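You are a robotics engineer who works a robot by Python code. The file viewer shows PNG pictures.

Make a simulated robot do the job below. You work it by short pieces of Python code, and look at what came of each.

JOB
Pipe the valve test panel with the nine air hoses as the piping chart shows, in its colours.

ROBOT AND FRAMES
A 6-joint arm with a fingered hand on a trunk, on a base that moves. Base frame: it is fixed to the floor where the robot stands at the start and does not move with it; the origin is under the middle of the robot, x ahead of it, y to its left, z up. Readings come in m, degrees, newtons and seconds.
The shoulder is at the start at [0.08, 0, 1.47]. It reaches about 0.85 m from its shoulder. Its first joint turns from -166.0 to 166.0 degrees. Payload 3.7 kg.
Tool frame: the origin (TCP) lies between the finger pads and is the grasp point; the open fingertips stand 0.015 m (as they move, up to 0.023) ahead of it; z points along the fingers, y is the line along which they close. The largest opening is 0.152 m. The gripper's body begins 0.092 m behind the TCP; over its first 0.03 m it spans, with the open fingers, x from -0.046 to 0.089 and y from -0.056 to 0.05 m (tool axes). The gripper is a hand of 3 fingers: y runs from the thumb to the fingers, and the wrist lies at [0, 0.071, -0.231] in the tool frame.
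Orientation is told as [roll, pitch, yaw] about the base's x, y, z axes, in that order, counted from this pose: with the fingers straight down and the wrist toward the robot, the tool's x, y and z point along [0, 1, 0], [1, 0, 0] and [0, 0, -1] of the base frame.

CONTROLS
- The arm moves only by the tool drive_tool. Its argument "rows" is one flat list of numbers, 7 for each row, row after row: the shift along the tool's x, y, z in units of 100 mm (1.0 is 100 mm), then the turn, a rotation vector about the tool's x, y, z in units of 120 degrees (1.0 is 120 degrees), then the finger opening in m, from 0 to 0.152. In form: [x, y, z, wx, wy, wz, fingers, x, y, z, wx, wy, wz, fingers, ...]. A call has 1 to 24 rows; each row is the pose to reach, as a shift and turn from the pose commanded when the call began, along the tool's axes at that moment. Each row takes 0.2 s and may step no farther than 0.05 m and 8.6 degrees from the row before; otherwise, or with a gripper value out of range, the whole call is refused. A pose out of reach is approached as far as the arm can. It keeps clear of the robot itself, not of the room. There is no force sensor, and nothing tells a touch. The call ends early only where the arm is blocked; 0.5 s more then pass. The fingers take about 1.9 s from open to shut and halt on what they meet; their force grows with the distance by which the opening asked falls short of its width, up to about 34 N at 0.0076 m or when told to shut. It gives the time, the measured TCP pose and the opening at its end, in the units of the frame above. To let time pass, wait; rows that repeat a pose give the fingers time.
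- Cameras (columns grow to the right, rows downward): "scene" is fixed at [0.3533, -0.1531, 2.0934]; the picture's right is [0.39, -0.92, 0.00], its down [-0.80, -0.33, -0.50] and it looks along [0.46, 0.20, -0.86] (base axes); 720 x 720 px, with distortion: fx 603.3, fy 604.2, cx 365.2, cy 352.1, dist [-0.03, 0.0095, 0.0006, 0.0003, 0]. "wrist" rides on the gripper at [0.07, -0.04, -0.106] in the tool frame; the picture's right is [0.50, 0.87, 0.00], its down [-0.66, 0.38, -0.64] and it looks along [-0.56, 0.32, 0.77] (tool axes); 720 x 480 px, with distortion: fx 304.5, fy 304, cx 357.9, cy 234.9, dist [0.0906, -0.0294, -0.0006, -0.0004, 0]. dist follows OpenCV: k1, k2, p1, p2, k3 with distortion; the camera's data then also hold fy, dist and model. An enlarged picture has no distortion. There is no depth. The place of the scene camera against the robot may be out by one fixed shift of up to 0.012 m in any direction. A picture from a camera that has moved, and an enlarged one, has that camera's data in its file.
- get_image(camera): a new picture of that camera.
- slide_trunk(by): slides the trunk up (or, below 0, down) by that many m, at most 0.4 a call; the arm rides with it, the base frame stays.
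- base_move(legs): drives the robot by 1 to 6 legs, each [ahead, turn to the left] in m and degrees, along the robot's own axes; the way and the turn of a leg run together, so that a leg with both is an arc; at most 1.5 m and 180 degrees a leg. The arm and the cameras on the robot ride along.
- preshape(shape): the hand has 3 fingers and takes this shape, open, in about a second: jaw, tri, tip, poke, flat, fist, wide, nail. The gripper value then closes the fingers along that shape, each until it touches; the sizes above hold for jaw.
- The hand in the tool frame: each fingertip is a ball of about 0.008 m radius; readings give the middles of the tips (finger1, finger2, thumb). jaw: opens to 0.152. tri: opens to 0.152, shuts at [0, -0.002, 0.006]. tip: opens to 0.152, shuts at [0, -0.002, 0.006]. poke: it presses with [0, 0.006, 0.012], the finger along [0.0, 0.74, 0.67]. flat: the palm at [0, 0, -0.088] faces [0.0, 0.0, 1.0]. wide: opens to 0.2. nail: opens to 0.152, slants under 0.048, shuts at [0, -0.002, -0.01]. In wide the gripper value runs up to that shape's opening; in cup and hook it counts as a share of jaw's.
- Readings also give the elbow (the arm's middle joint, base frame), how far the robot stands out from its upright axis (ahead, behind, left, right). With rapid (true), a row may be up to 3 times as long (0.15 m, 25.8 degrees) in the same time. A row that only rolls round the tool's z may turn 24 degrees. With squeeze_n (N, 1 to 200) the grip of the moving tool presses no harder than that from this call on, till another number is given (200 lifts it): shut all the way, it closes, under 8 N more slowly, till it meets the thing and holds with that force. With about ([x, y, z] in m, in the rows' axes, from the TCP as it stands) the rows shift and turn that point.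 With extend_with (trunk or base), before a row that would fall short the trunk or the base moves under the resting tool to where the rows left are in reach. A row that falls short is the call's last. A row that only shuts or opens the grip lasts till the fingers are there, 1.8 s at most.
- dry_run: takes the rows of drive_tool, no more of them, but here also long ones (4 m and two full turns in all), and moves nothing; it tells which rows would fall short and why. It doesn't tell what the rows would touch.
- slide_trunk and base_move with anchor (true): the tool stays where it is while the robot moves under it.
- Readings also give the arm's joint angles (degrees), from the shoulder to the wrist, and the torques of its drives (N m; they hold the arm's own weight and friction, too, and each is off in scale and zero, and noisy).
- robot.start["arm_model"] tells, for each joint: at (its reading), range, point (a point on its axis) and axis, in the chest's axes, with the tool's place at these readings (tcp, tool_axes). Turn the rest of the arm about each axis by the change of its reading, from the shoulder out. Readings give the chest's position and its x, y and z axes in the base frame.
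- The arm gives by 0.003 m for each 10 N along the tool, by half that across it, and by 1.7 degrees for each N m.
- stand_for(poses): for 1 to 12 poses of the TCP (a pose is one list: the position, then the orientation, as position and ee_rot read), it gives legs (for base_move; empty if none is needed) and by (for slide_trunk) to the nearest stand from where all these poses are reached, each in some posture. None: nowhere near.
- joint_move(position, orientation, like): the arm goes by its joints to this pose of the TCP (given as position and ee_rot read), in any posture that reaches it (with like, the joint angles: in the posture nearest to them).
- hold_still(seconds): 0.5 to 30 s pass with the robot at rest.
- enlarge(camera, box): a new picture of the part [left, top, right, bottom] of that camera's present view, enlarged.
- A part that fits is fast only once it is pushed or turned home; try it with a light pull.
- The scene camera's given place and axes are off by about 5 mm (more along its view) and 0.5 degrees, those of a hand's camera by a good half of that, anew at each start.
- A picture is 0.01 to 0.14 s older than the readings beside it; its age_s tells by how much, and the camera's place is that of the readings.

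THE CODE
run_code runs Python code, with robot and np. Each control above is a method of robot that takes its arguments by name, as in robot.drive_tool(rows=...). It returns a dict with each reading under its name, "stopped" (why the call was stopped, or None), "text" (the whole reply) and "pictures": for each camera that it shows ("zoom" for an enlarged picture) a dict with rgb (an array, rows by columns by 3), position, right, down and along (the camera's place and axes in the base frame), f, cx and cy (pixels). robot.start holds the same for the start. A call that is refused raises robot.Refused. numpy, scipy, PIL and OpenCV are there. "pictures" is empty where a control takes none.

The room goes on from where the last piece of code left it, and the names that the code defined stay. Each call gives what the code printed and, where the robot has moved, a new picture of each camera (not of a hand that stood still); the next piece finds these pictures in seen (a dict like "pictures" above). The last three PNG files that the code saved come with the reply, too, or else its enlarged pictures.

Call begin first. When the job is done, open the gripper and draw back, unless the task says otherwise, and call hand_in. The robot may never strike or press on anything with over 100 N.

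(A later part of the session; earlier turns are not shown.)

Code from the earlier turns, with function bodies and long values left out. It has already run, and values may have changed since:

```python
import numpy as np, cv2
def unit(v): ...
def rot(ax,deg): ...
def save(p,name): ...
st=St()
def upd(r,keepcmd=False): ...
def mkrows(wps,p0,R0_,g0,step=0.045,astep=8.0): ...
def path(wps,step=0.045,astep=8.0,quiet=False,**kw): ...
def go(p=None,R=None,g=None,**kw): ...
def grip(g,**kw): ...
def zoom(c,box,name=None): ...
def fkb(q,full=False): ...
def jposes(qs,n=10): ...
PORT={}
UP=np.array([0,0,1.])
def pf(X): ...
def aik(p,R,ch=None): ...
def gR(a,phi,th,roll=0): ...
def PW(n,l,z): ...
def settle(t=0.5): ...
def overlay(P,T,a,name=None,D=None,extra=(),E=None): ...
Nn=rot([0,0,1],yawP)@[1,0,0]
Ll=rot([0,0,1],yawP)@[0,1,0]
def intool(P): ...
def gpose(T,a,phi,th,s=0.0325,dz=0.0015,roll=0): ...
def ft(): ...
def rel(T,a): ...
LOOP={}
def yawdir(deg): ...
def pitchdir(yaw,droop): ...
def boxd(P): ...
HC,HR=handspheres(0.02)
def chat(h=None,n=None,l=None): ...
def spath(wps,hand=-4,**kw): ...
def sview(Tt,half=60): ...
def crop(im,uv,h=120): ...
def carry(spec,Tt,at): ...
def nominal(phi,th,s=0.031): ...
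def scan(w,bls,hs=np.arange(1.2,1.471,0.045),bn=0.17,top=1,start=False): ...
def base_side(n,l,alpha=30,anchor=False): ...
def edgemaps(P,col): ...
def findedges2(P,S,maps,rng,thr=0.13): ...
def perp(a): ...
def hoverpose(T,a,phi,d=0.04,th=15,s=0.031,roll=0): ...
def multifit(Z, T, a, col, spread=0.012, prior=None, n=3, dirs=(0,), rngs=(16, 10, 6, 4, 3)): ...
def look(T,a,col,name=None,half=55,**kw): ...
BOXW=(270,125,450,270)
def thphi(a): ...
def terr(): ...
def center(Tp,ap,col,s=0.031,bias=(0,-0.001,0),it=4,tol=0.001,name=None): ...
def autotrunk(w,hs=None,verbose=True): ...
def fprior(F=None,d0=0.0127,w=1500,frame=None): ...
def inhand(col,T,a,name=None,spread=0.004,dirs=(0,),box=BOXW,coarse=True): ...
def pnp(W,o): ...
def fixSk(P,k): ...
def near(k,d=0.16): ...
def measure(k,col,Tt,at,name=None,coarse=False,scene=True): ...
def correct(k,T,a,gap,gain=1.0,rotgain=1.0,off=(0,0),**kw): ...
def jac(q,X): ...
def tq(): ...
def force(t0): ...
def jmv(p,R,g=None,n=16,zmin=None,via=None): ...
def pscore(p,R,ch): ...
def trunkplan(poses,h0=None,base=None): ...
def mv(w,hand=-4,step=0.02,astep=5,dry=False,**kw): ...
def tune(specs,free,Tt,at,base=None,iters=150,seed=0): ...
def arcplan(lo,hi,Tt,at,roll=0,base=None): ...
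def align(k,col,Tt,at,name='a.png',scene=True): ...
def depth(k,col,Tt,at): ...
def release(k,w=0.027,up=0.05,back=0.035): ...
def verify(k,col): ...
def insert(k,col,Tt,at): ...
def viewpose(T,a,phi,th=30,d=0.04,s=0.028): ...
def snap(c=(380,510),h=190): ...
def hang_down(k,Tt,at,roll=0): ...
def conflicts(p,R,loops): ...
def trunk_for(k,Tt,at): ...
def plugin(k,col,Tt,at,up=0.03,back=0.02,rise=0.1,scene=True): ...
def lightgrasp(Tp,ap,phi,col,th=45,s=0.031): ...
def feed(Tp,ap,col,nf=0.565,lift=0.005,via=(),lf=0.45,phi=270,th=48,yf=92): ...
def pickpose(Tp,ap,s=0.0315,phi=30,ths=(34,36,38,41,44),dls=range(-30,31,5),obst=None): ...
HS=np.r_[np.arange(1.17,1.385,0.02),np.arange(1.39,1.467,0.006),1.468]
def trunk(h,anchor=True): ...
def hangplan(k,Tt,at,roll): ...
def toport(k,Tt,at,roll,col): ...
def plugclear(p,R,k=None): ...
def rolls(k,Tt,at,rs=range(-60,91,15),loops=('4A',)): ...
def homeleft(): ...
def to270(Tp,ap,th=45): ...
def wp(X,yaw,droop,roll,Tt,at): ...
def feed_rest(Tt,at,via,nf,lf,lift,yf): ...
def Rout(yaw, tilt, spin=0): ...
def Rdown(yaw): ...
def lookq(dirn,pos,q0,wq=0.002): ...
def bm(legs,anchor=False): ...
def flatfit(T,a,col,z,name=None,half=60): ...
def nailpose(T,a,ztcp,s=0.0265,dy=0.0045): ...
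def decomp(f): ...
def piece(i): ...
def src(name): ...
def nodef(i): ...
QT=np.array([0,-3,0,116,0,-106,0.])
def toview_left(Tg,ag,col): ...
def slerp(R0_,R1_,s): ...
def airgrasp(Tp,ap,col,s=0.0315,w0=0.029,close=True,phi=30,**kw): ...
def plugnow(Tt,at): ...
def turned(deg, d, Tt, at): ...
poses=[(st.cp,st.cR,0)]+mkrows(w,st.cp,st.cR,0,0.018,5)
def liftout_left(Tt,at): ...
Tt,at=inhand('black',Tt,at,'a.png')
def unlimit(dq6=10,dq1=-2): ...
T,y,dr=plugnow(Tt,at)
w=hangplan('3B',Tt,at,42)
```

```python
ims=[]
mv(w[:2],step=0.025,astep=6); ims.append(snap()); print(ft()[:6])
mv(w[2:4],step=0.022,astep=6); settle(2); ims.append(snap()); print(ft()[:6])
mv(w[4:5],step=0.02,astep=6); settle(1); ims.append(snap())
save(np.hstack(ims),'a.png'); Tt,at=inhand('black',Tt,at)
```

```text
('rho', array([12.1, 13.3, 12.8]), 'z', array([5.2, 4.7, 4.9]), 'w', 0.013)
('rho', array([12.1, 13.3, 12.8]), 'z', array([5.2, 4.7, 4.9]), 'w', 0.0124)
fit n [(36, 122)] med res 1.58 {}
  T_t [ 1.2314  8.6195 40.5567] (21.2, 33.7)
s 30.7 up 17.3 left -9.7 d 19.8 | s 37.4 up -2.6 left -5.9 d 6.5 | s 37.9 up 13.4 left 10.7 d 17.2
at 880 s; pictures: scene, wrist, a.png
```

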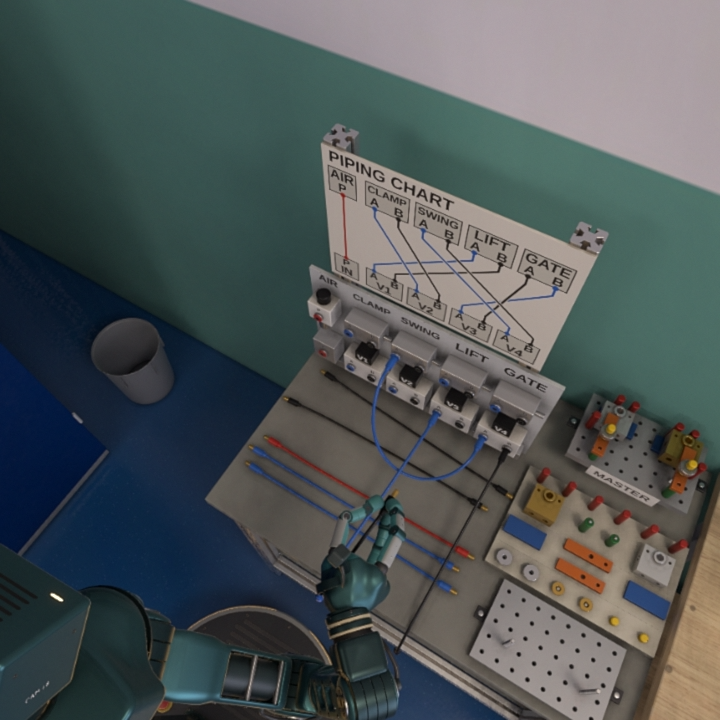

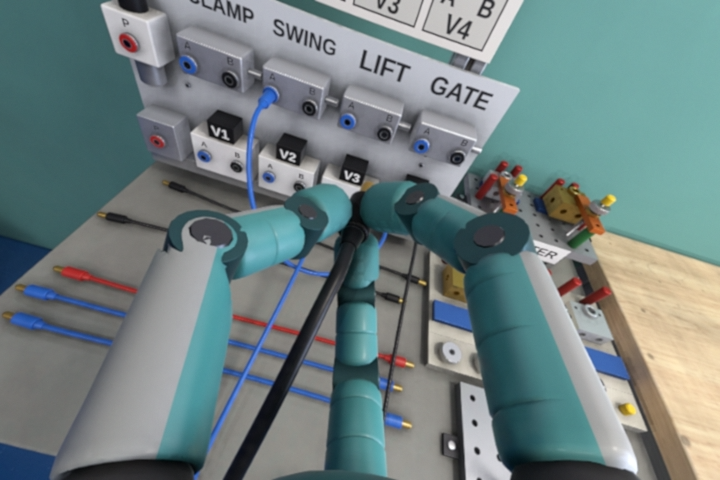

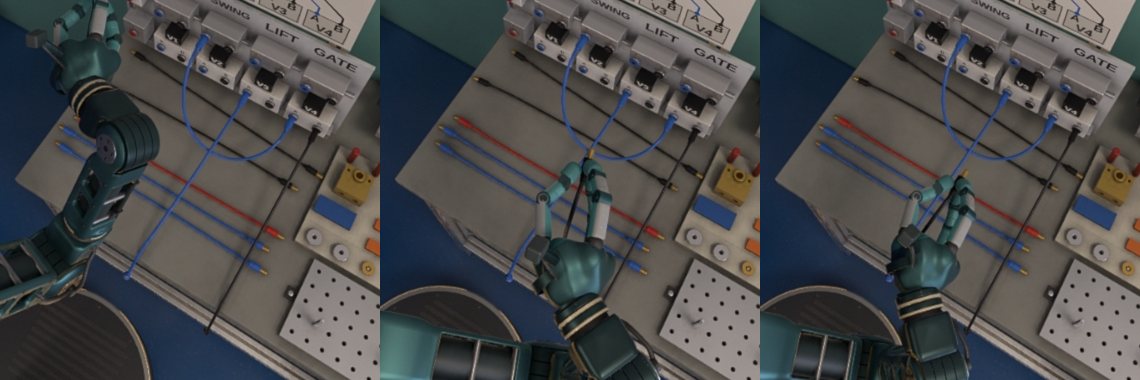

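```python
Tt=np.array([6.97,9.0,33.2])*1e-3; at=nominal(42.4,23.9)[1]
mv(w[5:],step=0.02,astep=6); settle(1); a1=snap()
lk=pf(PORT['3B'])[1]; z=PORT['3B'][2]
mv([wp(PW(0.85,lk,z+0.05),0,0,42,Tt,at),wp(PORT['3B']-Nn*0.03,0,0,42,Tt,at)],step=0.015,hand=8); settle()
save(np.hstack([a1,snap()]),'b.png')
T,a,Tt2,at2=measure('3B','black',Tt,at,'a.png',coarse=False)
```

```text
3B tip n-29.7 l6.94 z-0.58 yaw 9.1 pitch -6.6 | hand [ 3.4  5.5 33.8] (12.5, 42.9) edges [58, 34] ['2A', '2B', '3B'] [-0.7 -0.9 -2.1]
at 888 s; pictures: scene, wrist, b.png, a.png
```

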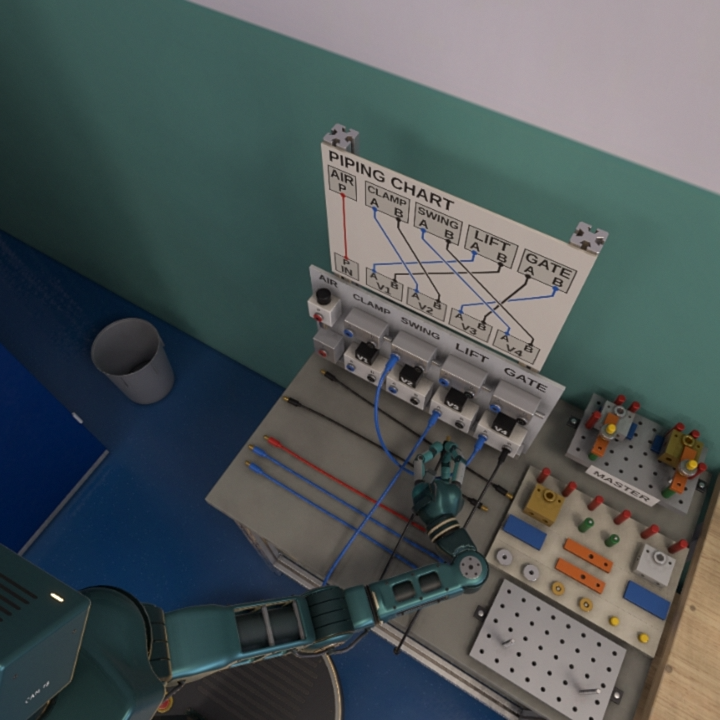

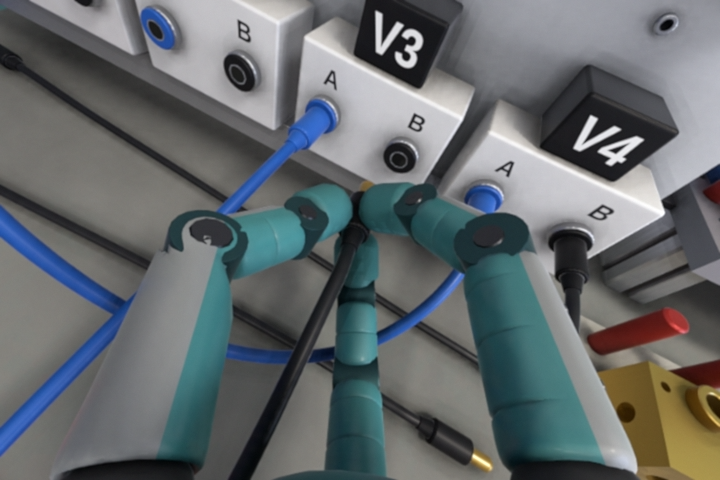

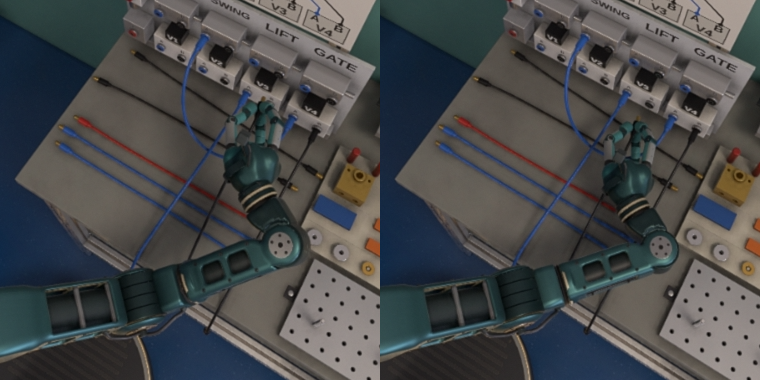

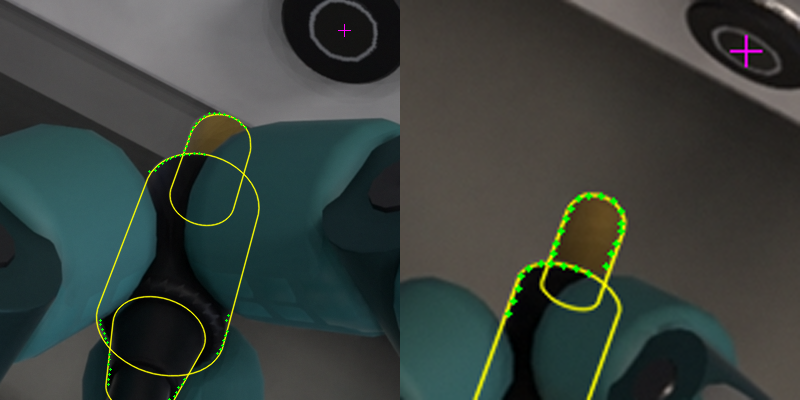

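```python
Tt,at=Tt2,at2
rolls('3B',Tt,at,rs=range(20,71,6))
```

```text
roll 20 plug 2 3A box 8 kin 32 {'4A': {'fing': 2, 'palm': -20}}
 roll 26 plug 3 3A box 8 kin 31 {'4A': {'fing': 6, 'palm': -21}}
 roll 32 plug 5 3A box 8 kin 30 {'4A': {'fing': 10, 'palm': -22}}
 roll 38 plug 8 3A box 8 kin 30 {'4A': {'palm': -23}}
 roll 44 plug 11 3A box 8 kin 29 {'4A': {'palm': -24}}
 roll 50 plug 14 3A box 8 kin 27 {'4A': {'palm': -25}}
 roll 56 plug 13 4A box 8 kin 23 {'4A': {'palm': -27}}
 roll 62 plug 9 4A box 8 kin 19 {'4A': {'fing': 11, 'palm': -28}}
 roll 68 plug 5 4A box 8 kin 13 {'4A': {'fing': 6, 'palm': -28}}
at 888 s; pictures: none, as the robot has not moved
```

```python
mv([wp(PORT['3B']-Nn*0.028,0,0,52,Tt,at)],step=0.008,astep=3,hand=8); settle()
print(plugin('3B','black',Tt,at))
```

```text
trunk for 3B 1.25 14 [ 38.  42.   0.  39. 101. -86.  11.]
fit n [(66, 140)] med res 0.54 {}
  3B tip n-26.6 l1.06 z2.44 yaw 0.6 pitch -0.2 | hand [ 3.2  5.3 34. ] (12.0, 42.8) edges [63, 37] ['2A', '2B', '3B'] [-1.5 -2.  -0.3]
  3B tip n-11.5 l-0.21 z-0.30 yaw -0.2 pitch 1.3 | hand [ 3.5  5.2 34. ] (12.7, 38.1) edges [59, 37] ['2A', '2B', '3B'] [-1.3 -0.8 -1.3]
  3B tip n-6.2 l-0.05 z0.90 yaw -0.1 pitch 0.1 | hand [ 3.7  4.9 33.6] (12.6, 37.8) edges [58, 38] ['2A', '2B', '3B'] [-0.5 -1.8 -0.4]
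  3B tip n-6.1 l-0.03 z0.86 yaw -0.1 pitch 0.2 | hand [ 3.7  5.  33.7] (12.6, 37.4) edges [57, 38] ['2A', '2B', '3B'] [-0.5 -1.8 -0.5]
  cmd:arm/force 7.0:5.5/3N 12.0:9.4/5N 18.0:12.4/12N 20.5:14.3/9N 23.0:16.8/12N 25.0:16.4/14N 11.9:15.2/-8N SEATED
  verify 3B [16.   1.9  0. ] 19
True
at 913 s; pictures: scene, wrist, a.png, b.png
```

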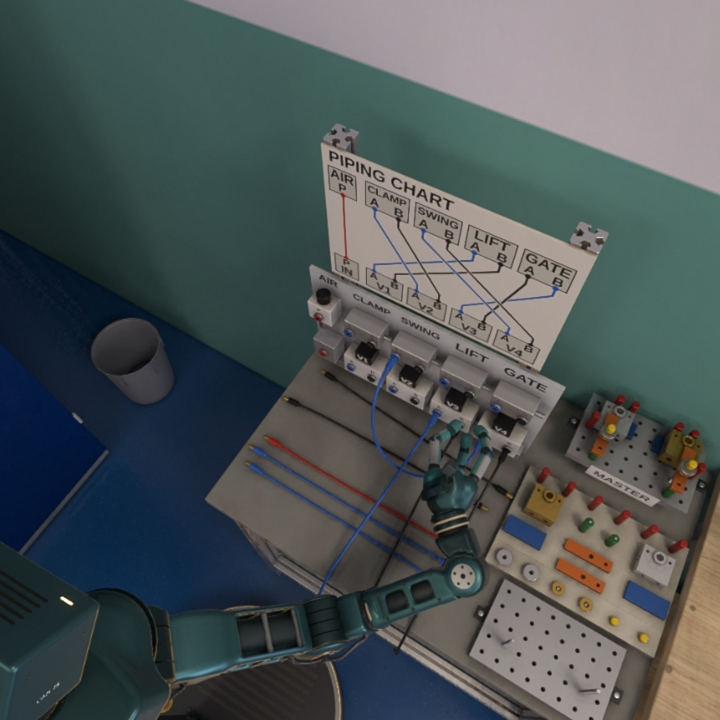

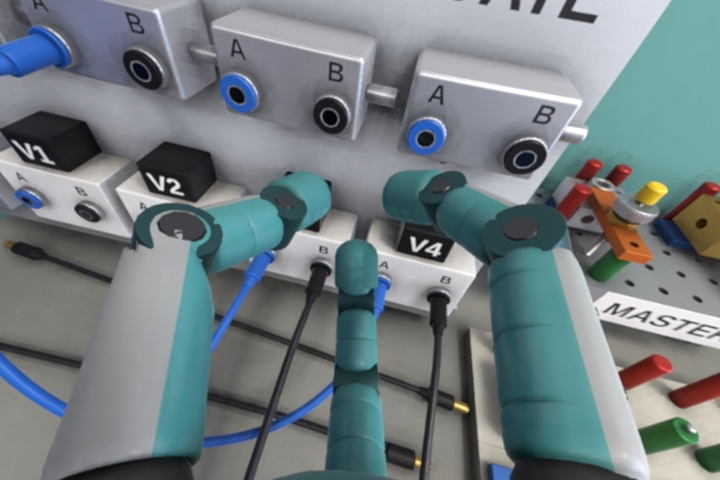

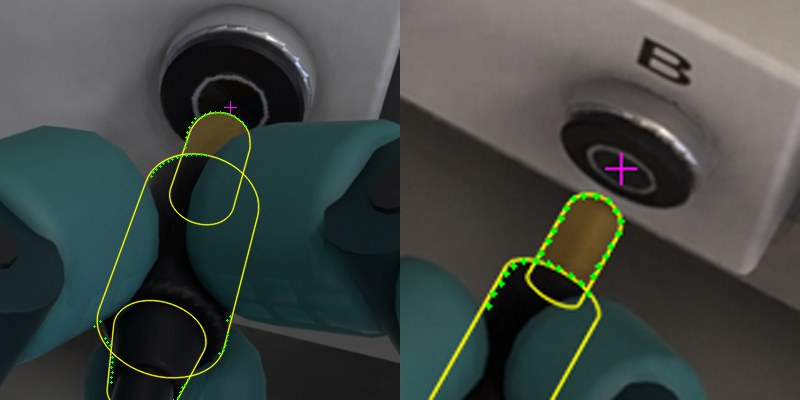

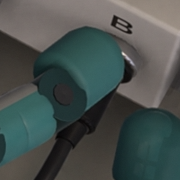

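```python
homeleft()
save(np.hstack([verify('3B','black'),verify('4B','black'),verify('3A','blue'),verify('4A','blue')]),'c.png')
print(LOOP['4A'][::2].round(3))
TtN,atN=np.array([3.7,5,33.7])*1e-3,nominal(38,13)[1]
for k in ('2A','2B'): print(k); rolls(k,TtN,atN,rs=range(-75,76,15))
```

```text
verify 3B [16.2 -0.7 -0. ] 46
  verify 4B [16.2  0.6 -0. ] 47
  verify 3A [15.9 -0.7 -0. ] 43
  verify 4A [14.1 -0.3 -0. ] 43
[[ 0.854 -0.061  0.947]
 [ 0.82  -0.057  0.946]
 [ 0.788 -0.045  0.945]
 [ 0.76  -0.025  0.947]
 [ 0.738  0.001  0.954]
 [ 0.725  0.03   0.967]
 [ 0.722  0.06   0.984]
 [ 0.728  0.087  1.005]
 [ 0.742  0.109  1.027]
 [ 0.763  0.127  1.048]
 [ 0.789  0.139  1.067]
 [ 0.82   0.146  1.08 ]
 [ 0.854  0.148  1.086]]
2A
 roll -75 plug 73 3A box 8 kin 48 {}
 roll -60 plug 67 3A box 8 kin 51 {}
 roll -45 plug 58 3A box 8 kin 50 {}
 roll -30 plug 52 3A box 8 kin 50 {}
 roll -15 plug 50 3A box 8 kin 51 {'4A': {'palm': 7, 'wrist': 11}}
 roll 0 plug 52 3A box 8 kin 49 {'4A': {'palm': 0, 'wrist': 3}}
 roll 15 plug 59 3A box 8 kin 47 {'4A': {'palm': -5, 'wrist': -2}}
 roll 30 plug 64 SA box 8 kin 45 {'4A': {'palm': -6, 'wrist': -4}}
 roll 45 plug 57 SA box 8 kin 35 {'4A': {'palm': -3, 'wrist': -1, 'cam': 0}}
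 roll 60 plug 48 3A box 8 kin 25 {'4A': {'palm': 3, 'wrist': 8, 'cam': -10}}
 roll 75 plug 38 3A box 1 kin 14 {'4A': {'cam': 7}}
2B
 roll -75 plug 25 3A box 8 kin 48 {}
 roll -60 plug 18 3A box 8 kin 51 {'4A': {'palm': 0}}
 roll -45 plug 12 3A box 8 kin 50 {'4A': {'palm': -10, 'wrist': 7}}
 roll -30 plug 5 3A box 8 kin 52 {'4A': {'palm': -21, 'wrist': 4}}
 roll -15 plug 2 3A box 8 kin 50 {'4A': {'palm': -28, 'wrist': 3}}
 roll 0 plug 7 3A box 8 kin 45 {'4A': {'palm': -34, 'wrist': 3}}
 roll 15 plug 15 3A box 8 kin 44 {'4A': {'palm': -36, 'wrist': 1, 'cam': 4}}
 roll 30 plug 24 3A box 8 kin 40 {'4A': {'palm': -36, 'wrist': 0, 'cam': -10}}
 roll 45 plug 20 3A box 8 kin 31 {'4A': {'palm': -31, 'wrist': -1, 'cam': 8}}
 roll 60 plug 10 3A box 8 kin 21 {'4A': {'palm': -23, 'wrist': 4}}
 roll 75 plug -0 3A box 1 kin 12 {'4A': {'palm': -13}}
at 922 s; pictures: scene, wrist, c.png
```

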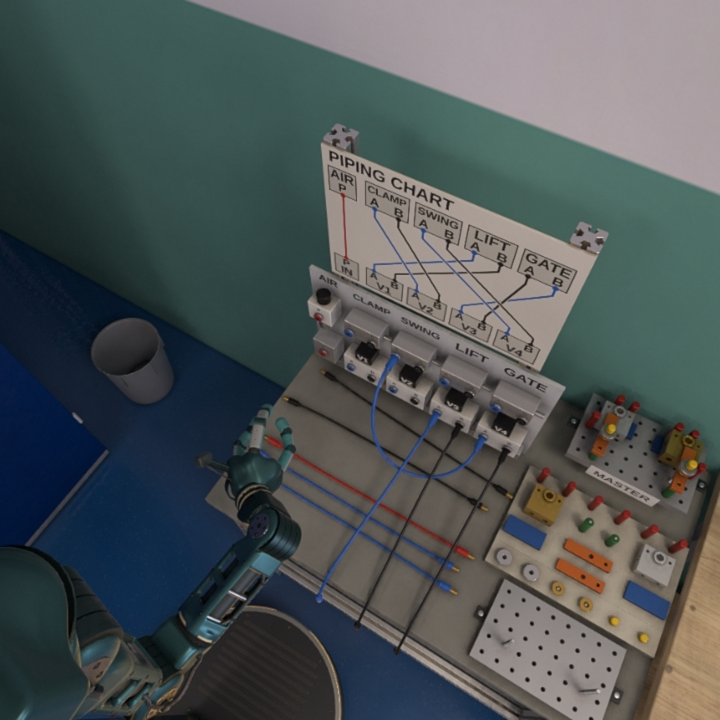

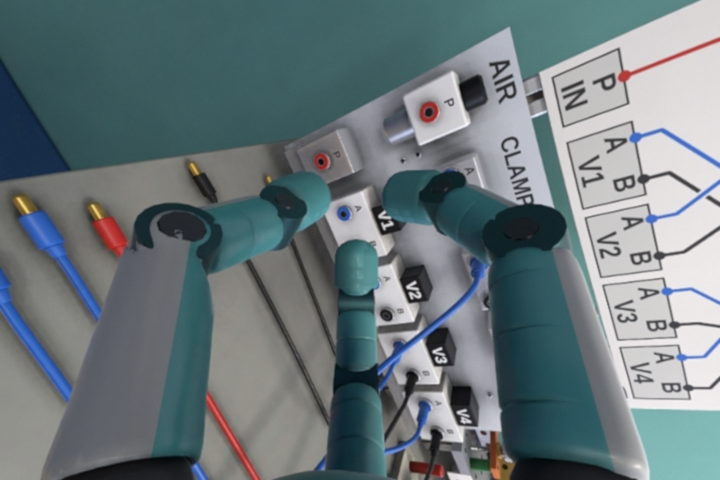

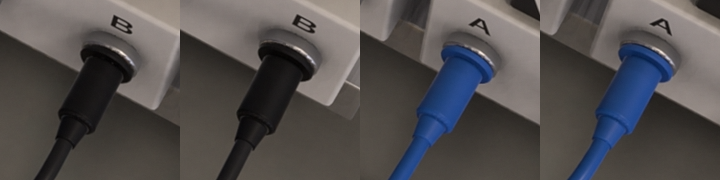

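```python
for nf in (0.55,0.57):
  for yaw in (90,108):
    for (cl_,cz,dr) in ((0.395,0.842,42),(0.398,0.836,49),(0.401,0.830,55),(0.404,0.822,62)):
        a_=pitchdir(yaw,dr); T_=PW(nf,cl_,cz)+a_*0.047
        print(nf,yaw,cl_,dr,pf(T_).round(3),end=' '); pickpose(T_,a_)
```

```text
0.55 90 0.395 42 [0.55  0.43  0.811] pick th 44 dyaw 0 clear -1.7 margin 5.0
0.55 90 0.398 49 [0.55  0.429 0.801] pick th 44 dyaw 0 clear 0.8 margin 8.8
0.55 90 0.401 55 [0.55  0.428 0.791] pick th 38 dyaw 0 clear 2.0 margin 10.5
0.55 90 0.404 62 [0.55  0.426 0.781] pick th 38 dyaw 0 clear 6.7 margin 6.3
0.55 108 0.395 42 [0.539 0.428 0.811] pick th 44 dyaw -20 clear -3.3 margin 4.3
0.55 108 0.398 49 [0.54  0.427 0.801] pick th 44 dyaw -20 clear -0.8 margin 12.5
0.55 108 0.401 55 [0.542 0.427 0.791] pick th 44 dyaw -15 clear 3.0 margin 8.4
0.55 108 0.404 62 [0.543 0.425 0.781] pick th 38 dyaw -20 clear 5.0 margin 5.1
0.57 90 0.395 42 [0.57  0.43  0.811] pick th 44 dyaw 0 clear -1.7 margin 9.8
0.57 90 0.398 49 [0.57  0.429 0.801] pick th 41 dyaw 0 clear -0.8 margin 10.6
0.57 90 0.401 55 [0.57  0.428 0.791] pick th 38 dyaw 0 clear 2.0 margin 10.8
0.57 90 0.404 62 [0.57  0.426 0.781] pick th 34 dyaw 0 clear 3.9 margin 8.7
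0.57 108 0.395 42 [0.559 0.428 0.811] pick th 44 dyaw -20 clear -3.3 margin 8.5
0.57 108 0.398 49 [0.56  0.427 0.801] pick th 41 dyaw -20 clear -2.5 margin 9.0
0.57 108 0.401 55 [0.562 0.427 0.791] pick th 44 dyaw -20 clear 3.6 margin 7.7
0.57 108 0.404 62 [0.563 0.425 0.781] pick th 34 dyaw -20 clear 2.2 margin 7.9
at 922 s; pictures: none, as the robot has not moved
```

```python
src('feed'); src('sceneplug'); src('ft')
def grab270(Tp,ap,col,th=45,phi=270):
    p,R=gpose(Tp,ap,phi,th,s=0.031,dz=0.0045)
    mv([(p+UP*0.02-R[:,2]*0.012,R,0.026)],hand=-12); settle()
    Tp,ap=look(Tp,ap,col,'a.png',spread=0.005,prior=lambda T,a:[(T[2]-0.857)*3e3,a[2]*100])
    pg=lightgrasp(Tp,ap,phi,col,th); go(pg+UP*0.006,step=0.003,quiet=True)
    if st.w<0.003: raise RuntimeError('no plug')
    return st.cR.T@(Tp-pg+UP*0.002), st.cR.T@ap
Tp,ap=PW(0.797,0.368,0.857),Ll
to270(Tp,ap)
```

```text
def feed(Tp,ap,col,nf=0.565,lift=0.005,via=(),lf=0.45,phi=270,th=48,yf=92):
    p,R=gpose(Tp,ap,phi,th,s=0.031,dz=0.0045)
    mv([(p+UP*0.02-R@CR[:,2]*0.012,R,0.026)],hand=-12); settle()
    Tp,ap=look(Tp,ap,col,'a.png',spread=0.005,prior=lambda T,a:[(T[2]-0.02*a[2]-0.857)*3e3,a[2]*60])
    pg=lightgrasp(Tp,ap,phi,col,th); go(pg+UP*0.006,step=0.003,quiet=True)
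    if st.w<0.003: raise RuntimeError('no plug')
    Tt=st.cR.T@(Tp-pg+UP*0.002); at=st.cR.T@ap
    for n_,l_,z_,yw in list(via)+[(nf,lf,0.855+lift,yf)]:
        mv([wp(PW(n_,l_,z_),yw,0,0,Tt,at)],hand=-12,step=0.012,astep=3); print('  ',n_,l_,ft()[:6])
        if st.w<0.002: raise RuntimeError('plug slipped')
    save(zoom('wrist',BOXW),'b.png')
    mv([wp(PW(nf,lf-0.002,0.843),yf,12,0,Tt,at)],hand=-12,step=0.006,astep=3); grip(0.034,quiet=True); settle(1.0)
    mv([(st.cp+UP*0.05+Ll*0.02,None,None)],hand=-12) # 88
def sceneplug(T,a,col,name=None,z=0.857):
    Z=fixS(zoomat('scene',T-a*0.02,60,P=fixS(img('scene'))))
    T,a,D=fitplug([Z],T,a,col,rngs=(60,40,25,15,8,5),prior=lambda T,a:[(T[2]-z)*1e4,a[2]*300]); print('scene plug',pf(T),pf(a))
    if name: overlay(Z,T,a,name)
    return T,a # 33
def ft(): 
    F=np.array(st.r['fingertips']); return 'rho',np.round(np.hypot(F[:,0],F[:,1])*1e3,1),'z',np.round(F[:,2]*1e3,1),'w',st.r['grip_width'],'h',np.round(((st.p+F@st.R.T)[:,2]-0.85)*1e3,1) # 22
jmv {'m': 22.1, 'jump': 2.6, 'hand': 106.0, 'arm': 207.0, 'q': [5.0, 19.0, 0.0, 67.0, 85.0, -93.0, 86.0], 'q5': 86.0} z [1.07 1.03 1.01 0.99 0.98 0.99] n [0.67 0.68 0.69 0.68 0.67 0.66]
at 931 s; pictures: scene, wrist
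```

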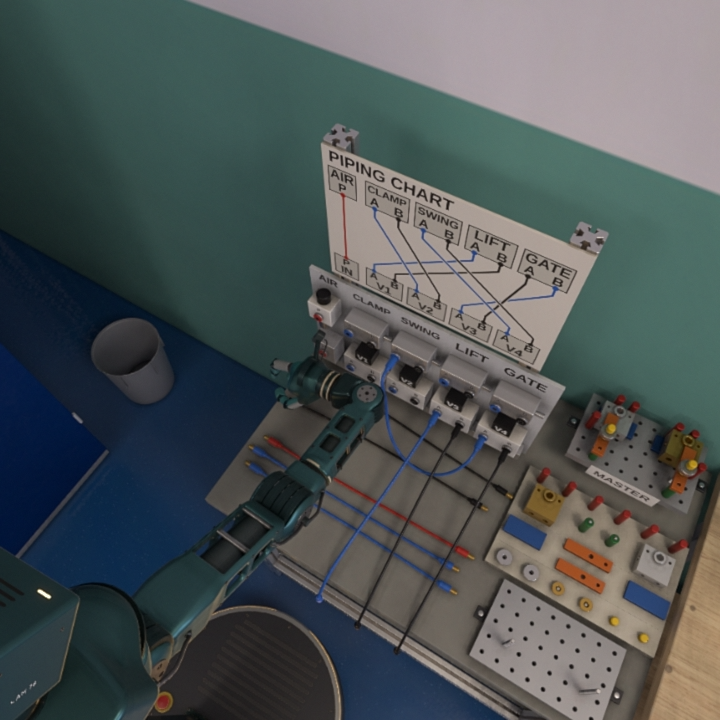

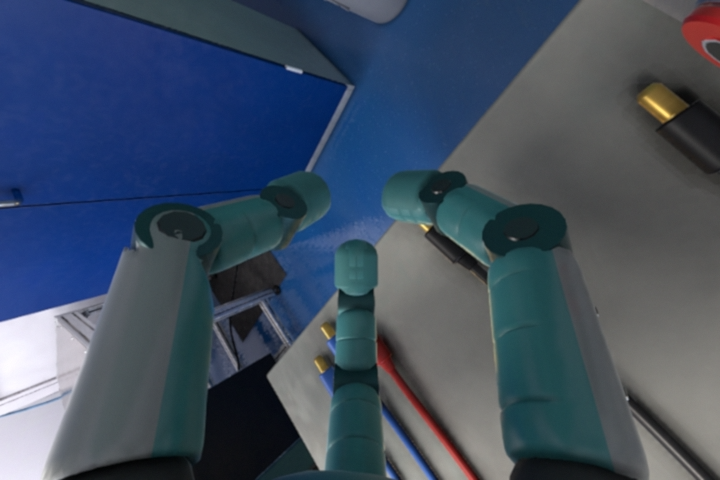

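```python
def clr(p,R):
    d=(boxd(pf(p+HC@R.T))-HR)*1e3
    return dict(fing=round(d[[i for i in range(30) if i%10!=9]].min()),palm=round(d[[9,19,29,30,31]].min()),wrist=round(d[32:34].min()),cam=round(d[34:].min()))
print(HC[32:],HR[32:])
for dy in (0,-8,-15):
    a_=yawdir(90+dy); G=Tp-ap*0.031
    p,R=gpose(G+a_*0.031,a_,270,45,s=0.031,dz=0.0045); print(dy,clr(p,R),clr(p+UP*0.02-R[:,2]*0.012,R),pf(p+HC[34:]@R.T).round(3))
```

```text
[[ 0.      0.045  -0.2   ]
 [-0.      0.0707 -0.2305]
 [ 0.0758 -0.0424 -0.1101]
 [ 0.05   -0.025  -0.125 ]] [0.045 0.052 0.016 0.012]
0 {'fing': 1, 'palm': 50, 'wrist': 48, 'cam': 8} {'fing': 29, 'palm': 50, 'wrist': 54, 'cam': 20} [[0.873 0.292 0.979]
 [0.847 0.269 0.977]]
-8 {'fing': 1, 'palm': 62, 'wrist': 77, 'cam': 15} {'fing': 29, 'palm': 63, 'wrist': 83, 'cam': 29} [[0.866 0.282 0.979]
 [0.837 0.263 0.977]]
-15 {'fing': 1, 'palm': 63, 'wrist': 82, 'cam': 22} {'fing': 29, 'palm': 74, 'wrist': 105, 'cam': 36} [[0.859 0.274 0.979]
 [0.828 0.258 0.977]]
at 931 s; pictures: none, as the robot has not moved
```

```python
def grab270(Tp,ap,col,th=45,phi=270,dy=0):
    def turn(Tp,ap): a_=rot(UP,dy)@ap; return Tp-ap*0.031+a_*0.031,a_
    p,R=gpose(*turn(Tp,ap),phi,th,s=0.031,dz=0.0045)
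    mv([(p+UP*0.02-R[:,2]*0.012,R,0.026)],hand=-12); settle()
    Tp,ap=look(Tp,ap,col,'a.png',spread=0.005,prior=lambda T,a:[(T[2]-0.02*a[2]-0.857)*3e3,a[2]*60])
    assert len(st.fitdat[0][1])>0.5*len(st.fitdat[0][3])
    Tp,ap=turn(Tp,ap)
    pg=lightgrasp(Tp,ap,phi,col,th); go(pg+UP*0.006,step=0.003,quiet=True)
    if st.w<0.003: raise RuntimeError('no plug')
    return st.cR.T@(Tp-pg+UP*0.002), st.cR.T@unit(ap*[1,1,0])
def carry270(via,Tt,at):
    for n_,l_,z_,yw in via:
        mv([wp(PW(n_,l_,z_),yw,0,0,Tt,at)],hand=-12,step=0.012,astep=3)
        if st.w<0.002: raise RuntimeError('plug slipped')
    print(ft()[:6])
Tt,at=grab270(Tp,ap,'black',dy=-6)
carry270([(0.79,0.42,0.868,90),(0.74,0.435,0.885,95),(0.60,0.43,0.89,100),(0.562,0.43,0.875,100)],Tt,at)
save(zoom('wrist',BOXW),'b.png')
for dr,l_,z_ in ((12,0.448,0.843),(25,0.446,0.826),(33,0.443,0.814),(43,0.437,0.803)):
    p,R,_=wp(PW(0.56,l_,z_),100,dr,0,Tt,at); print(dr,clr(p,R),round(max(pscore(p,R,chat(h))[0] for h in HS)))
```

```text
fit n [(120, 161)] med res 0.32 {}
plug [0.79   0.3713 0.8552] yaw 94.2 droop -0.5
!! None clock: 935.6
position: [0.8335, 0.2275, 0.8777]
ee_rot: [0.0, 45.1, -99.9]
grip_width: 0.0259
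shape: tri
fingertips: [[0.0187, 0.0113, 0.006], [-0.019, 0.0113, 0.0067], [-0.0001, -0.0216, 0.0065]]
joint angles: [7.3, 54.6, 0.0, 13.6, 84.0, -91.3, 68.1]
joint torques: [0.13, 16.36, -0.28, 3.54, 1.02, -0.51, -0.04]
elbow: [0.5714, 0.074, 1.1213]
out of reach, approached as far as the arm can: row 1 (row 1: the arm is stretched; short by 0.003 m and 0.0 degrees)
joints allow a turn about the tool's z of: [70.0, 0.0]
trunk travel left (down, up): [-0.651, 0.189]
robot x, y, heading: [0.2019, 0.150
down 0.0 [11.5 10.9 34.1] F [-0.4  0.1 -0.1]
!! None clock: 937.4
position: [0.8305, 0.2285, 0.8719]
ee_rot: [0.2, 44.7, -99.8]
grip_width: 0.0078
shape: tri
fingertips: [[0.0134, 0.0082, 0.0074], [-0.0123, 0.0076, 0.0074], [0.0001, -0.0111, 0.0054]]
joint angles: [7.3, 54.3, 0.0, 12.9, 83.7, -91.1, 66.9]
joint torques: [0.1, 16.25, -0.25, 3.51, 0.89, -0.51, -0.01]
elbow: [0.5723, 0.0744, 1.1181]
out of reach, approached as far as the arm can: row 2 (row 2: the arm is stretched; short by 0.004 m and 0.0 degrees)
joints allow a turn about the tool's z of: [0.0, 0.0]
trunk travel left (down, up): [-0.651, 0.189]
robot x, y, heading: [0.2019, 0.150
shut ('rho', array([13.7, 11.2,  5.4]), 'z', array([6. , 6.2, 4. ]), 'w', 0.0066, 'h', array([12.4, 13.1, 22.8])) F [-0.5  0.  -0.1]
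('rho', array([13.7, 11.2,  5.4]), 'z', array([6. , 6.2, 4. ]), 'w', 0.0066)
12 {'fing': 13, 'palm': 73, 'wrist': 113, 'cam': 118} 31
25 {'fing': 12, 'palm': 75, 'wrist': 130, 'cam': 120} 38
33 {'fing': 11, 'palm': 72, 'wrist': 134, 'cam': 119} 42
43 {'fing': 12, 'palm': 71, 'wrist': 137, 'cam': 121} 45
at 947 s; pictures: scene, wrist, a.png, b.png
```

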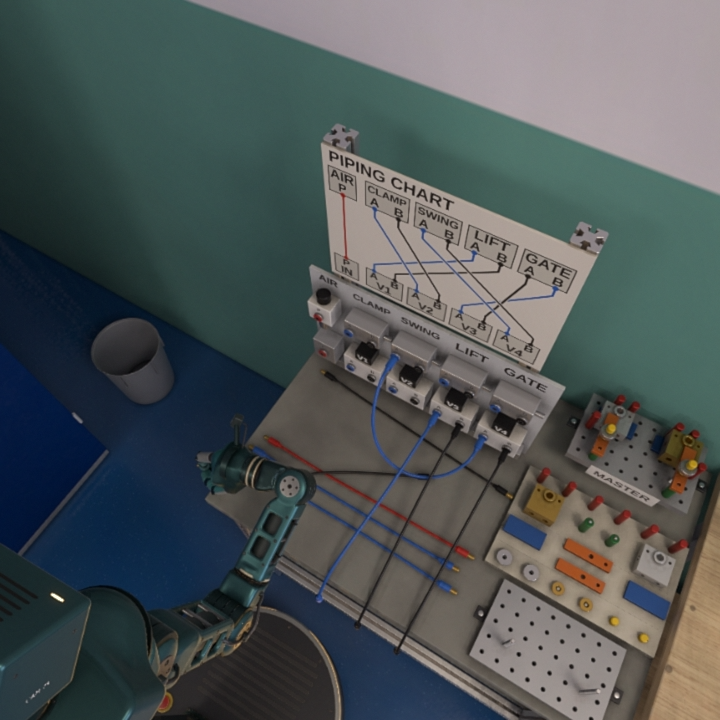

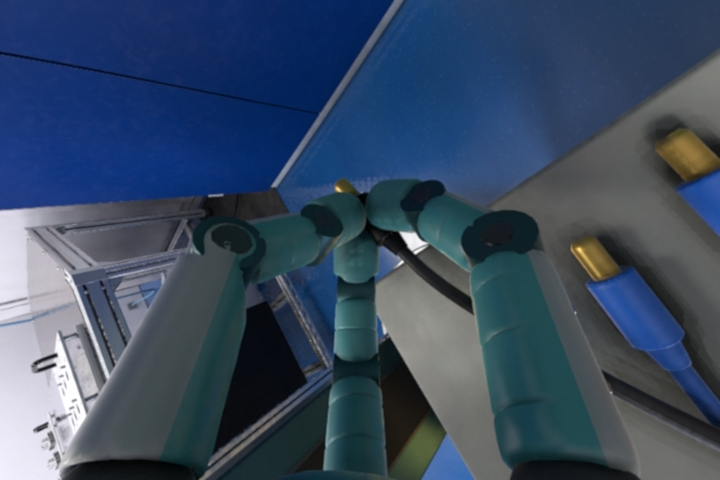

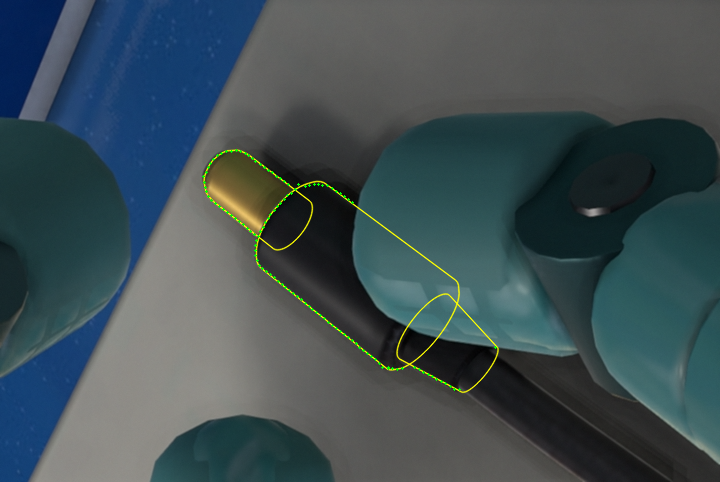

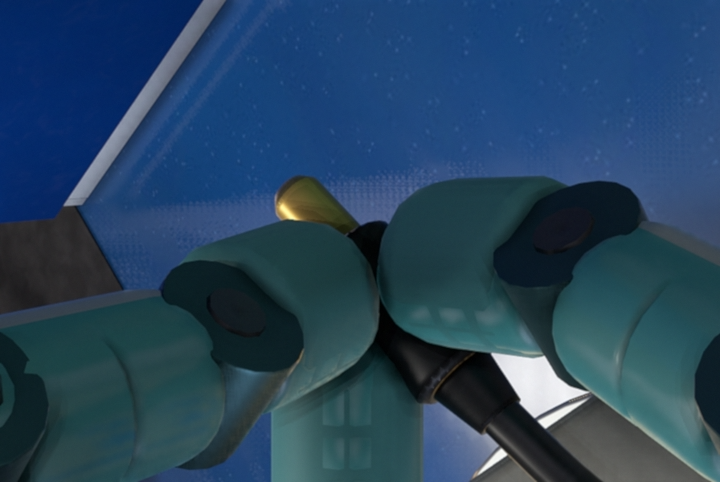

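```python
def pickeval(Tp,ap,bn,bl,s=0.0315,phi=30):
    G=Tp-ap*s; res=[]
    for th in (34,38,44):
        for dl in range(-30,31,10):
            R=rot(UP,dl)@gR(ap,phi,th); p=G-R@np.array([0,0,0.0055])
            cl=(boxd(pf(p+HC@R.T))-HR).min()*1e3; m,h=max((pscore(p,R,chat(h,bn,bl))[0],h) for h in np.arange(1.25,1.469,0.012))
            res.append((min(cl,6)+min(m,12)*0.7-0.08*abs(dl)-0.25*abs(th-36),th,dl,round(cl),round(m),round(h,2)))
    return max(res)[1:]
for bn,bl in ((0.184,0.177),(0.19,0.35),(0.2,0.45),(0.22,0.55),(0.26,0.62)):
    print(bn,bl,[pickeval(PW(n_,0.426,0.783),pitchdir(96,60),bn,bl) for n_ in (0.58,0.65,0.72)])
    o=[]
    for n_ in (0.62,0.69,0.74):
        p,R=gpose(PW(n_,0.36,0.857),Ll,270,45,s=0.031,dz=0.0045); o.append(round(max(pscore(p,R,chat(h,bn,bl))[0] for h in HS)))
    o2=[]
    for k,rl in (('2B',-65),('2A',-45),('1B',-30),('1A',-30),('P',0)):
        p,R,_=wp(PORT[k]+Nn*0.03,0,0,rl,TtN,atN); o2.append(round(max(pscore(p,R,chat(h,bn,bl))[0] for h in HS)))
    print('     light',o,'ports',o2)
```

```text
0.184 0.177 [(38, -10, 2, 7, np.float64(1.41)), (38, 0, 0, -2, np.float64(1.32)), (38, 30, -12, -2, np.float64(1.25))]
     light [19, 20, 19] ports [50, 53, 52, 52, 42]
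0.19 0.35 [(44, -10, 6, 5, np.float64(1.47)), (38, -10, 2, 9, np.float64(1.43)), (38, 0, 0, 4, np.float64(1.35))]
     light [1, 1, 0] ports [50, 51, 50, 53, 52]
0.2 0.45 [(44, 0, 5, 5, np.float64(1.47)), (44, 0, 5, 14, np.float64(1.45)), (44, -10, 6, 7, np.float64(1.36))]
     light [-14, -12, -10] ports [47, 46, 43, 47, 45]
0.22 0.55 [(44, 0, 5, 12, np.float64(1.47)), (44, -10, 6, 15, np.float64(1.45)), (44, 0, 5, 13, np.float64(1.39))]
     light [-26, -99, -99] ports [39, 37, 37, 40, 35]
0.26 0.62 [(44, -10, 6, 15, np.float64(1.47)), (44, -10, 6, 19, np.float64(1.47)), (44, -10, 6, 14, np.float64(1.41))]
     light [-34, -99, -99] ports [25, 31, 30, 34, 29]
at 947 s; pictures: none, as the robot has not moved
```

```python
print(Tt*1e3,thphi(at))
Z=intool(zoom('wrist',BOXW)); T2,a2=multifit(Z,Tt,at,'black',spread=0.008,dirs=(-10,0,10),prior=fprior(w=500)); overlay(Z,T2,a2,'a.png',E=st.fitdat[0][2]); print(T2*1e3,thphi(a2)); rel(T2,a2)
print(plugnow(T2,a2))
for dr,l_,z_ in ((0,0.455,0.87),(12,0.448,0.843),(25,0.446,0.826),(33,0.443,0.814),(45,0.437,0.801)):
    p,R,_=wp(PW(0.735,l_,z_),95,dr,0,T2,a2); print(dr,clr(p,R),round(max(pscore(p,R,chat(h))[0] for h in HS)))
```

```text
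[-0.3304 -9.645  31.0696] (45.3, -90.0)
fit n [(64, 152)] med res 0.12 {}
[ -0.7244 -10.1493  29.8274] (48.5, -89.4)
s 28.8 up 6.3 left -12.6 d 14.1 | s 27.8 up 7.0 left 8.5 d 11.0 | s 20.7 up 16.2 left -0.5 d 16.2
(array([0.5617, 0.4294, 0.8762]), np.float64(99.4791170876865), np.float64(-3.208220275658055))
0 {'fing': 31, 'palm': 82, 'wrist': 91, 'cam': 79} 25
12 {'fing': 16, 'palm': 76, 'wrist': 92, 'cam': 91} 29
25 {'fing': 17, 'palm': 77, 'wrist': 93, 'cam': 114} 32
33 {'fing': 16, 'palm': 74, 'wrist': 96, 'cam': 119} 33
45 {'fing': 18, 'palm': 74, 'wrist': 102, 'cam': 121} 32
at 950 s; pictures: a.png
```

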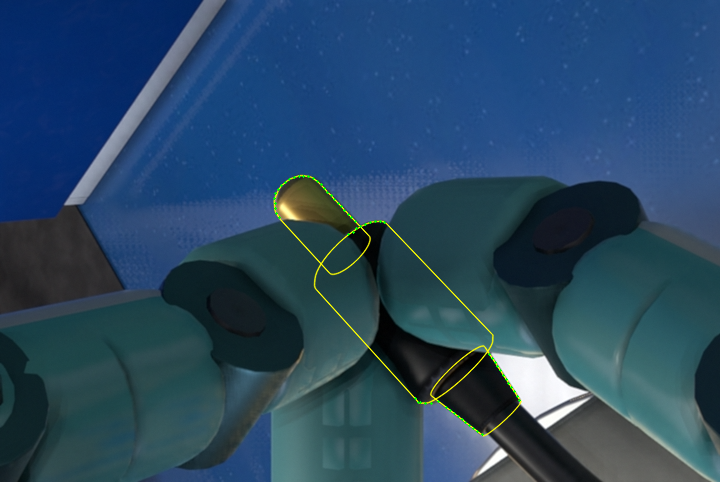

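```python
Tt,at=T2,a2
def overhang(nf,yf,Tt,at,col):
    mv([wp(PW(nf,0.450,0.845),yf,12,0,Tt,at),wp(PW(nf,0.444,0.816),yf,33,0,Tt,at),wp(PW(nf,0.431,0.792),yf,53,0,Tt,at)],hand=3,step=0.006,astep=3); settle(0.5)
    z1=zoom('wrist',BOXW)['rgb']; grip(0.03,quiet=True); settle(1.5)
    Tp,ap=look(st.cp+st.cR@Tt,st.cR@at,col,None,spread=0.012,dirs=(-10,0,10)); z2=overlay(st.Z,Tp,ap)
    mv([(st.cp-st.cR[:,2]*0.04+Ll*0.012,None,None)],hand=3,step=0.01); settle(1)
    save(np.hstack([z1,z2]),'a.png'); return Tp,ap
carry270([(0.62,0.455,0.885,100),(0.735,0.465,0.878,96),(0.735,0.452,0.866,96)],Tt,at)
s1=snap((340,470),170)
Tp,ap=overhang(0.735,96,Tt,at,'black')
save(np.hstack([s1,snap((340,470),170)]),'b.png')
```

```text
('rho', array([13.7, 11.2,  5.4]), 'z', array([6. , 6.2, 4. ]), 'w', 0.0066)
fit n [(207, 209)] med res 0.36 {}
plug [0.738  0.4378 0.797 ] yaw 91.1 droop 47.6
at 969 s; pictures: scene, wrist, a.png, b.png
```

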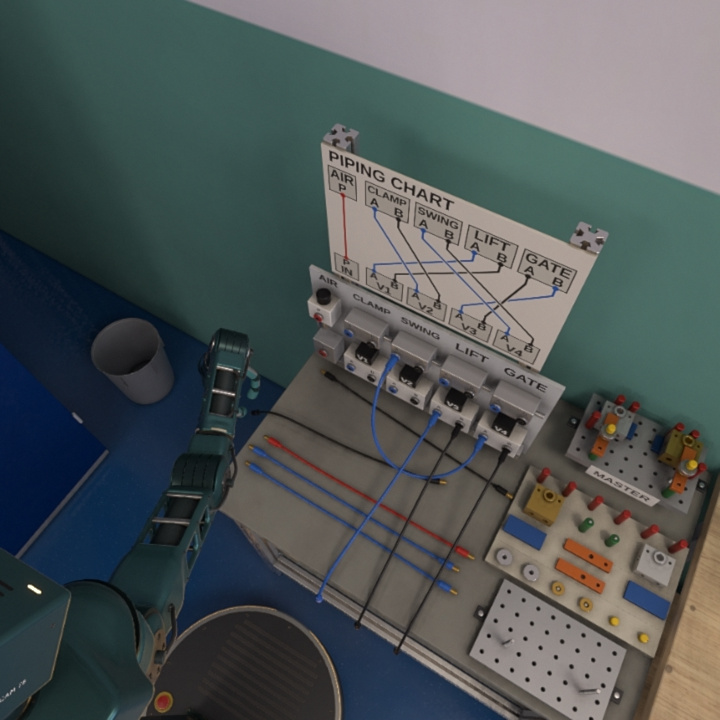

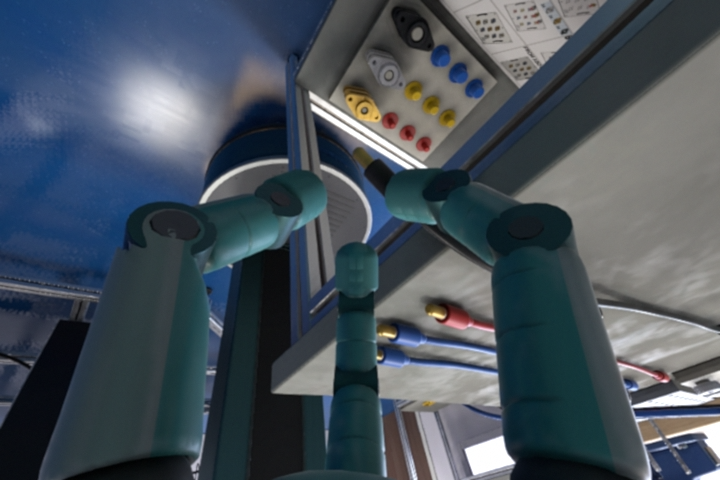

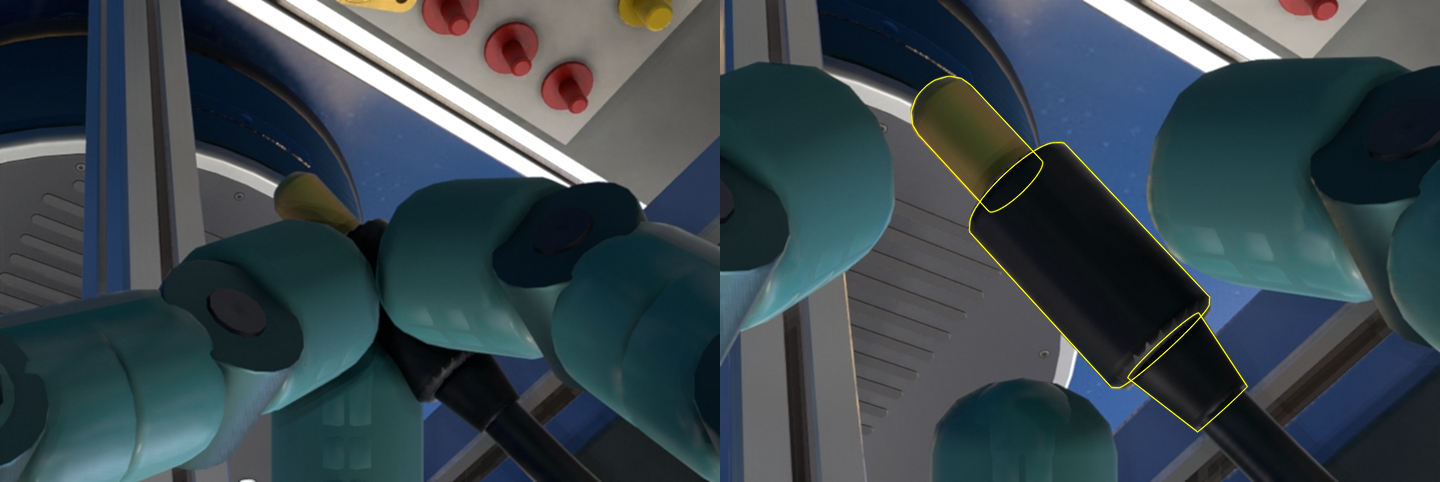

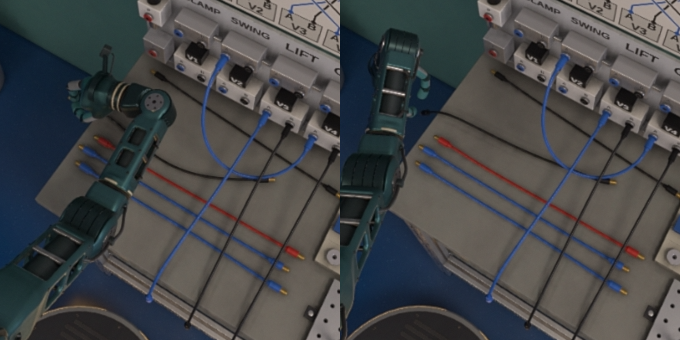

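```python
def travel():
    trunk(1.468,anchor=False) if abs(st.r['chest position'][2]-1.468)>0.01 else None
    poses=jposes([QT],14); print('travel',[pf(p).round(2).tolist() for p,R in poses[::3]])
    spath([(p,R,None) for p,R in poses],step=0.05,astep=8.5,hand=40,quiet=True)
def goto_base(n,l):
    c=pf(np.array(st.r['chest position']))
    if c[0]>0.11: bm([[0.09-c[0],0]])
    travel(); base_side(0.10,l,alpha=55 if abs(l-c[1])>0.15 else 40)
    c=pf(np.array(st.r['chest position'])); bm([[n-c[0],0]])
print(pf(st.p),st.r['chest position'])
upd(robot.slide_trunk(by=float(1.468-st.r['chest position'][2]))); print(pf(st.p))
goto_base(0.21,0.52)
```

```text
[0.7356 0.4468 0.8627] [0.2028, 0.1498, 1.3087]
[0.7348 0.4475 1.0217]
base [0.0917 0.173  1.4657] [0.1128, 0.1556, -6.2] None tcp [0.6458 0.4442 1.0217]
travel [[0.66, 0.42, 1.01], [0.68, 0.34, 0.99], [0.67, 0.28, 0.98], [0.64, 0.23, 0.98], [0.59, 0.2, 0.98]]
base [0.0998 0.5141 1.4663] [0.1724, 0.4943, -7.5] None tcp [0.573  0.5196 0.984 ]
base [0.207  0.5141 1.4656] [0.2785, 0.4786, -7.6] None tcp [0.6817 0.5196 0.9852]
at 992 s; pictures: scene, wrist
```

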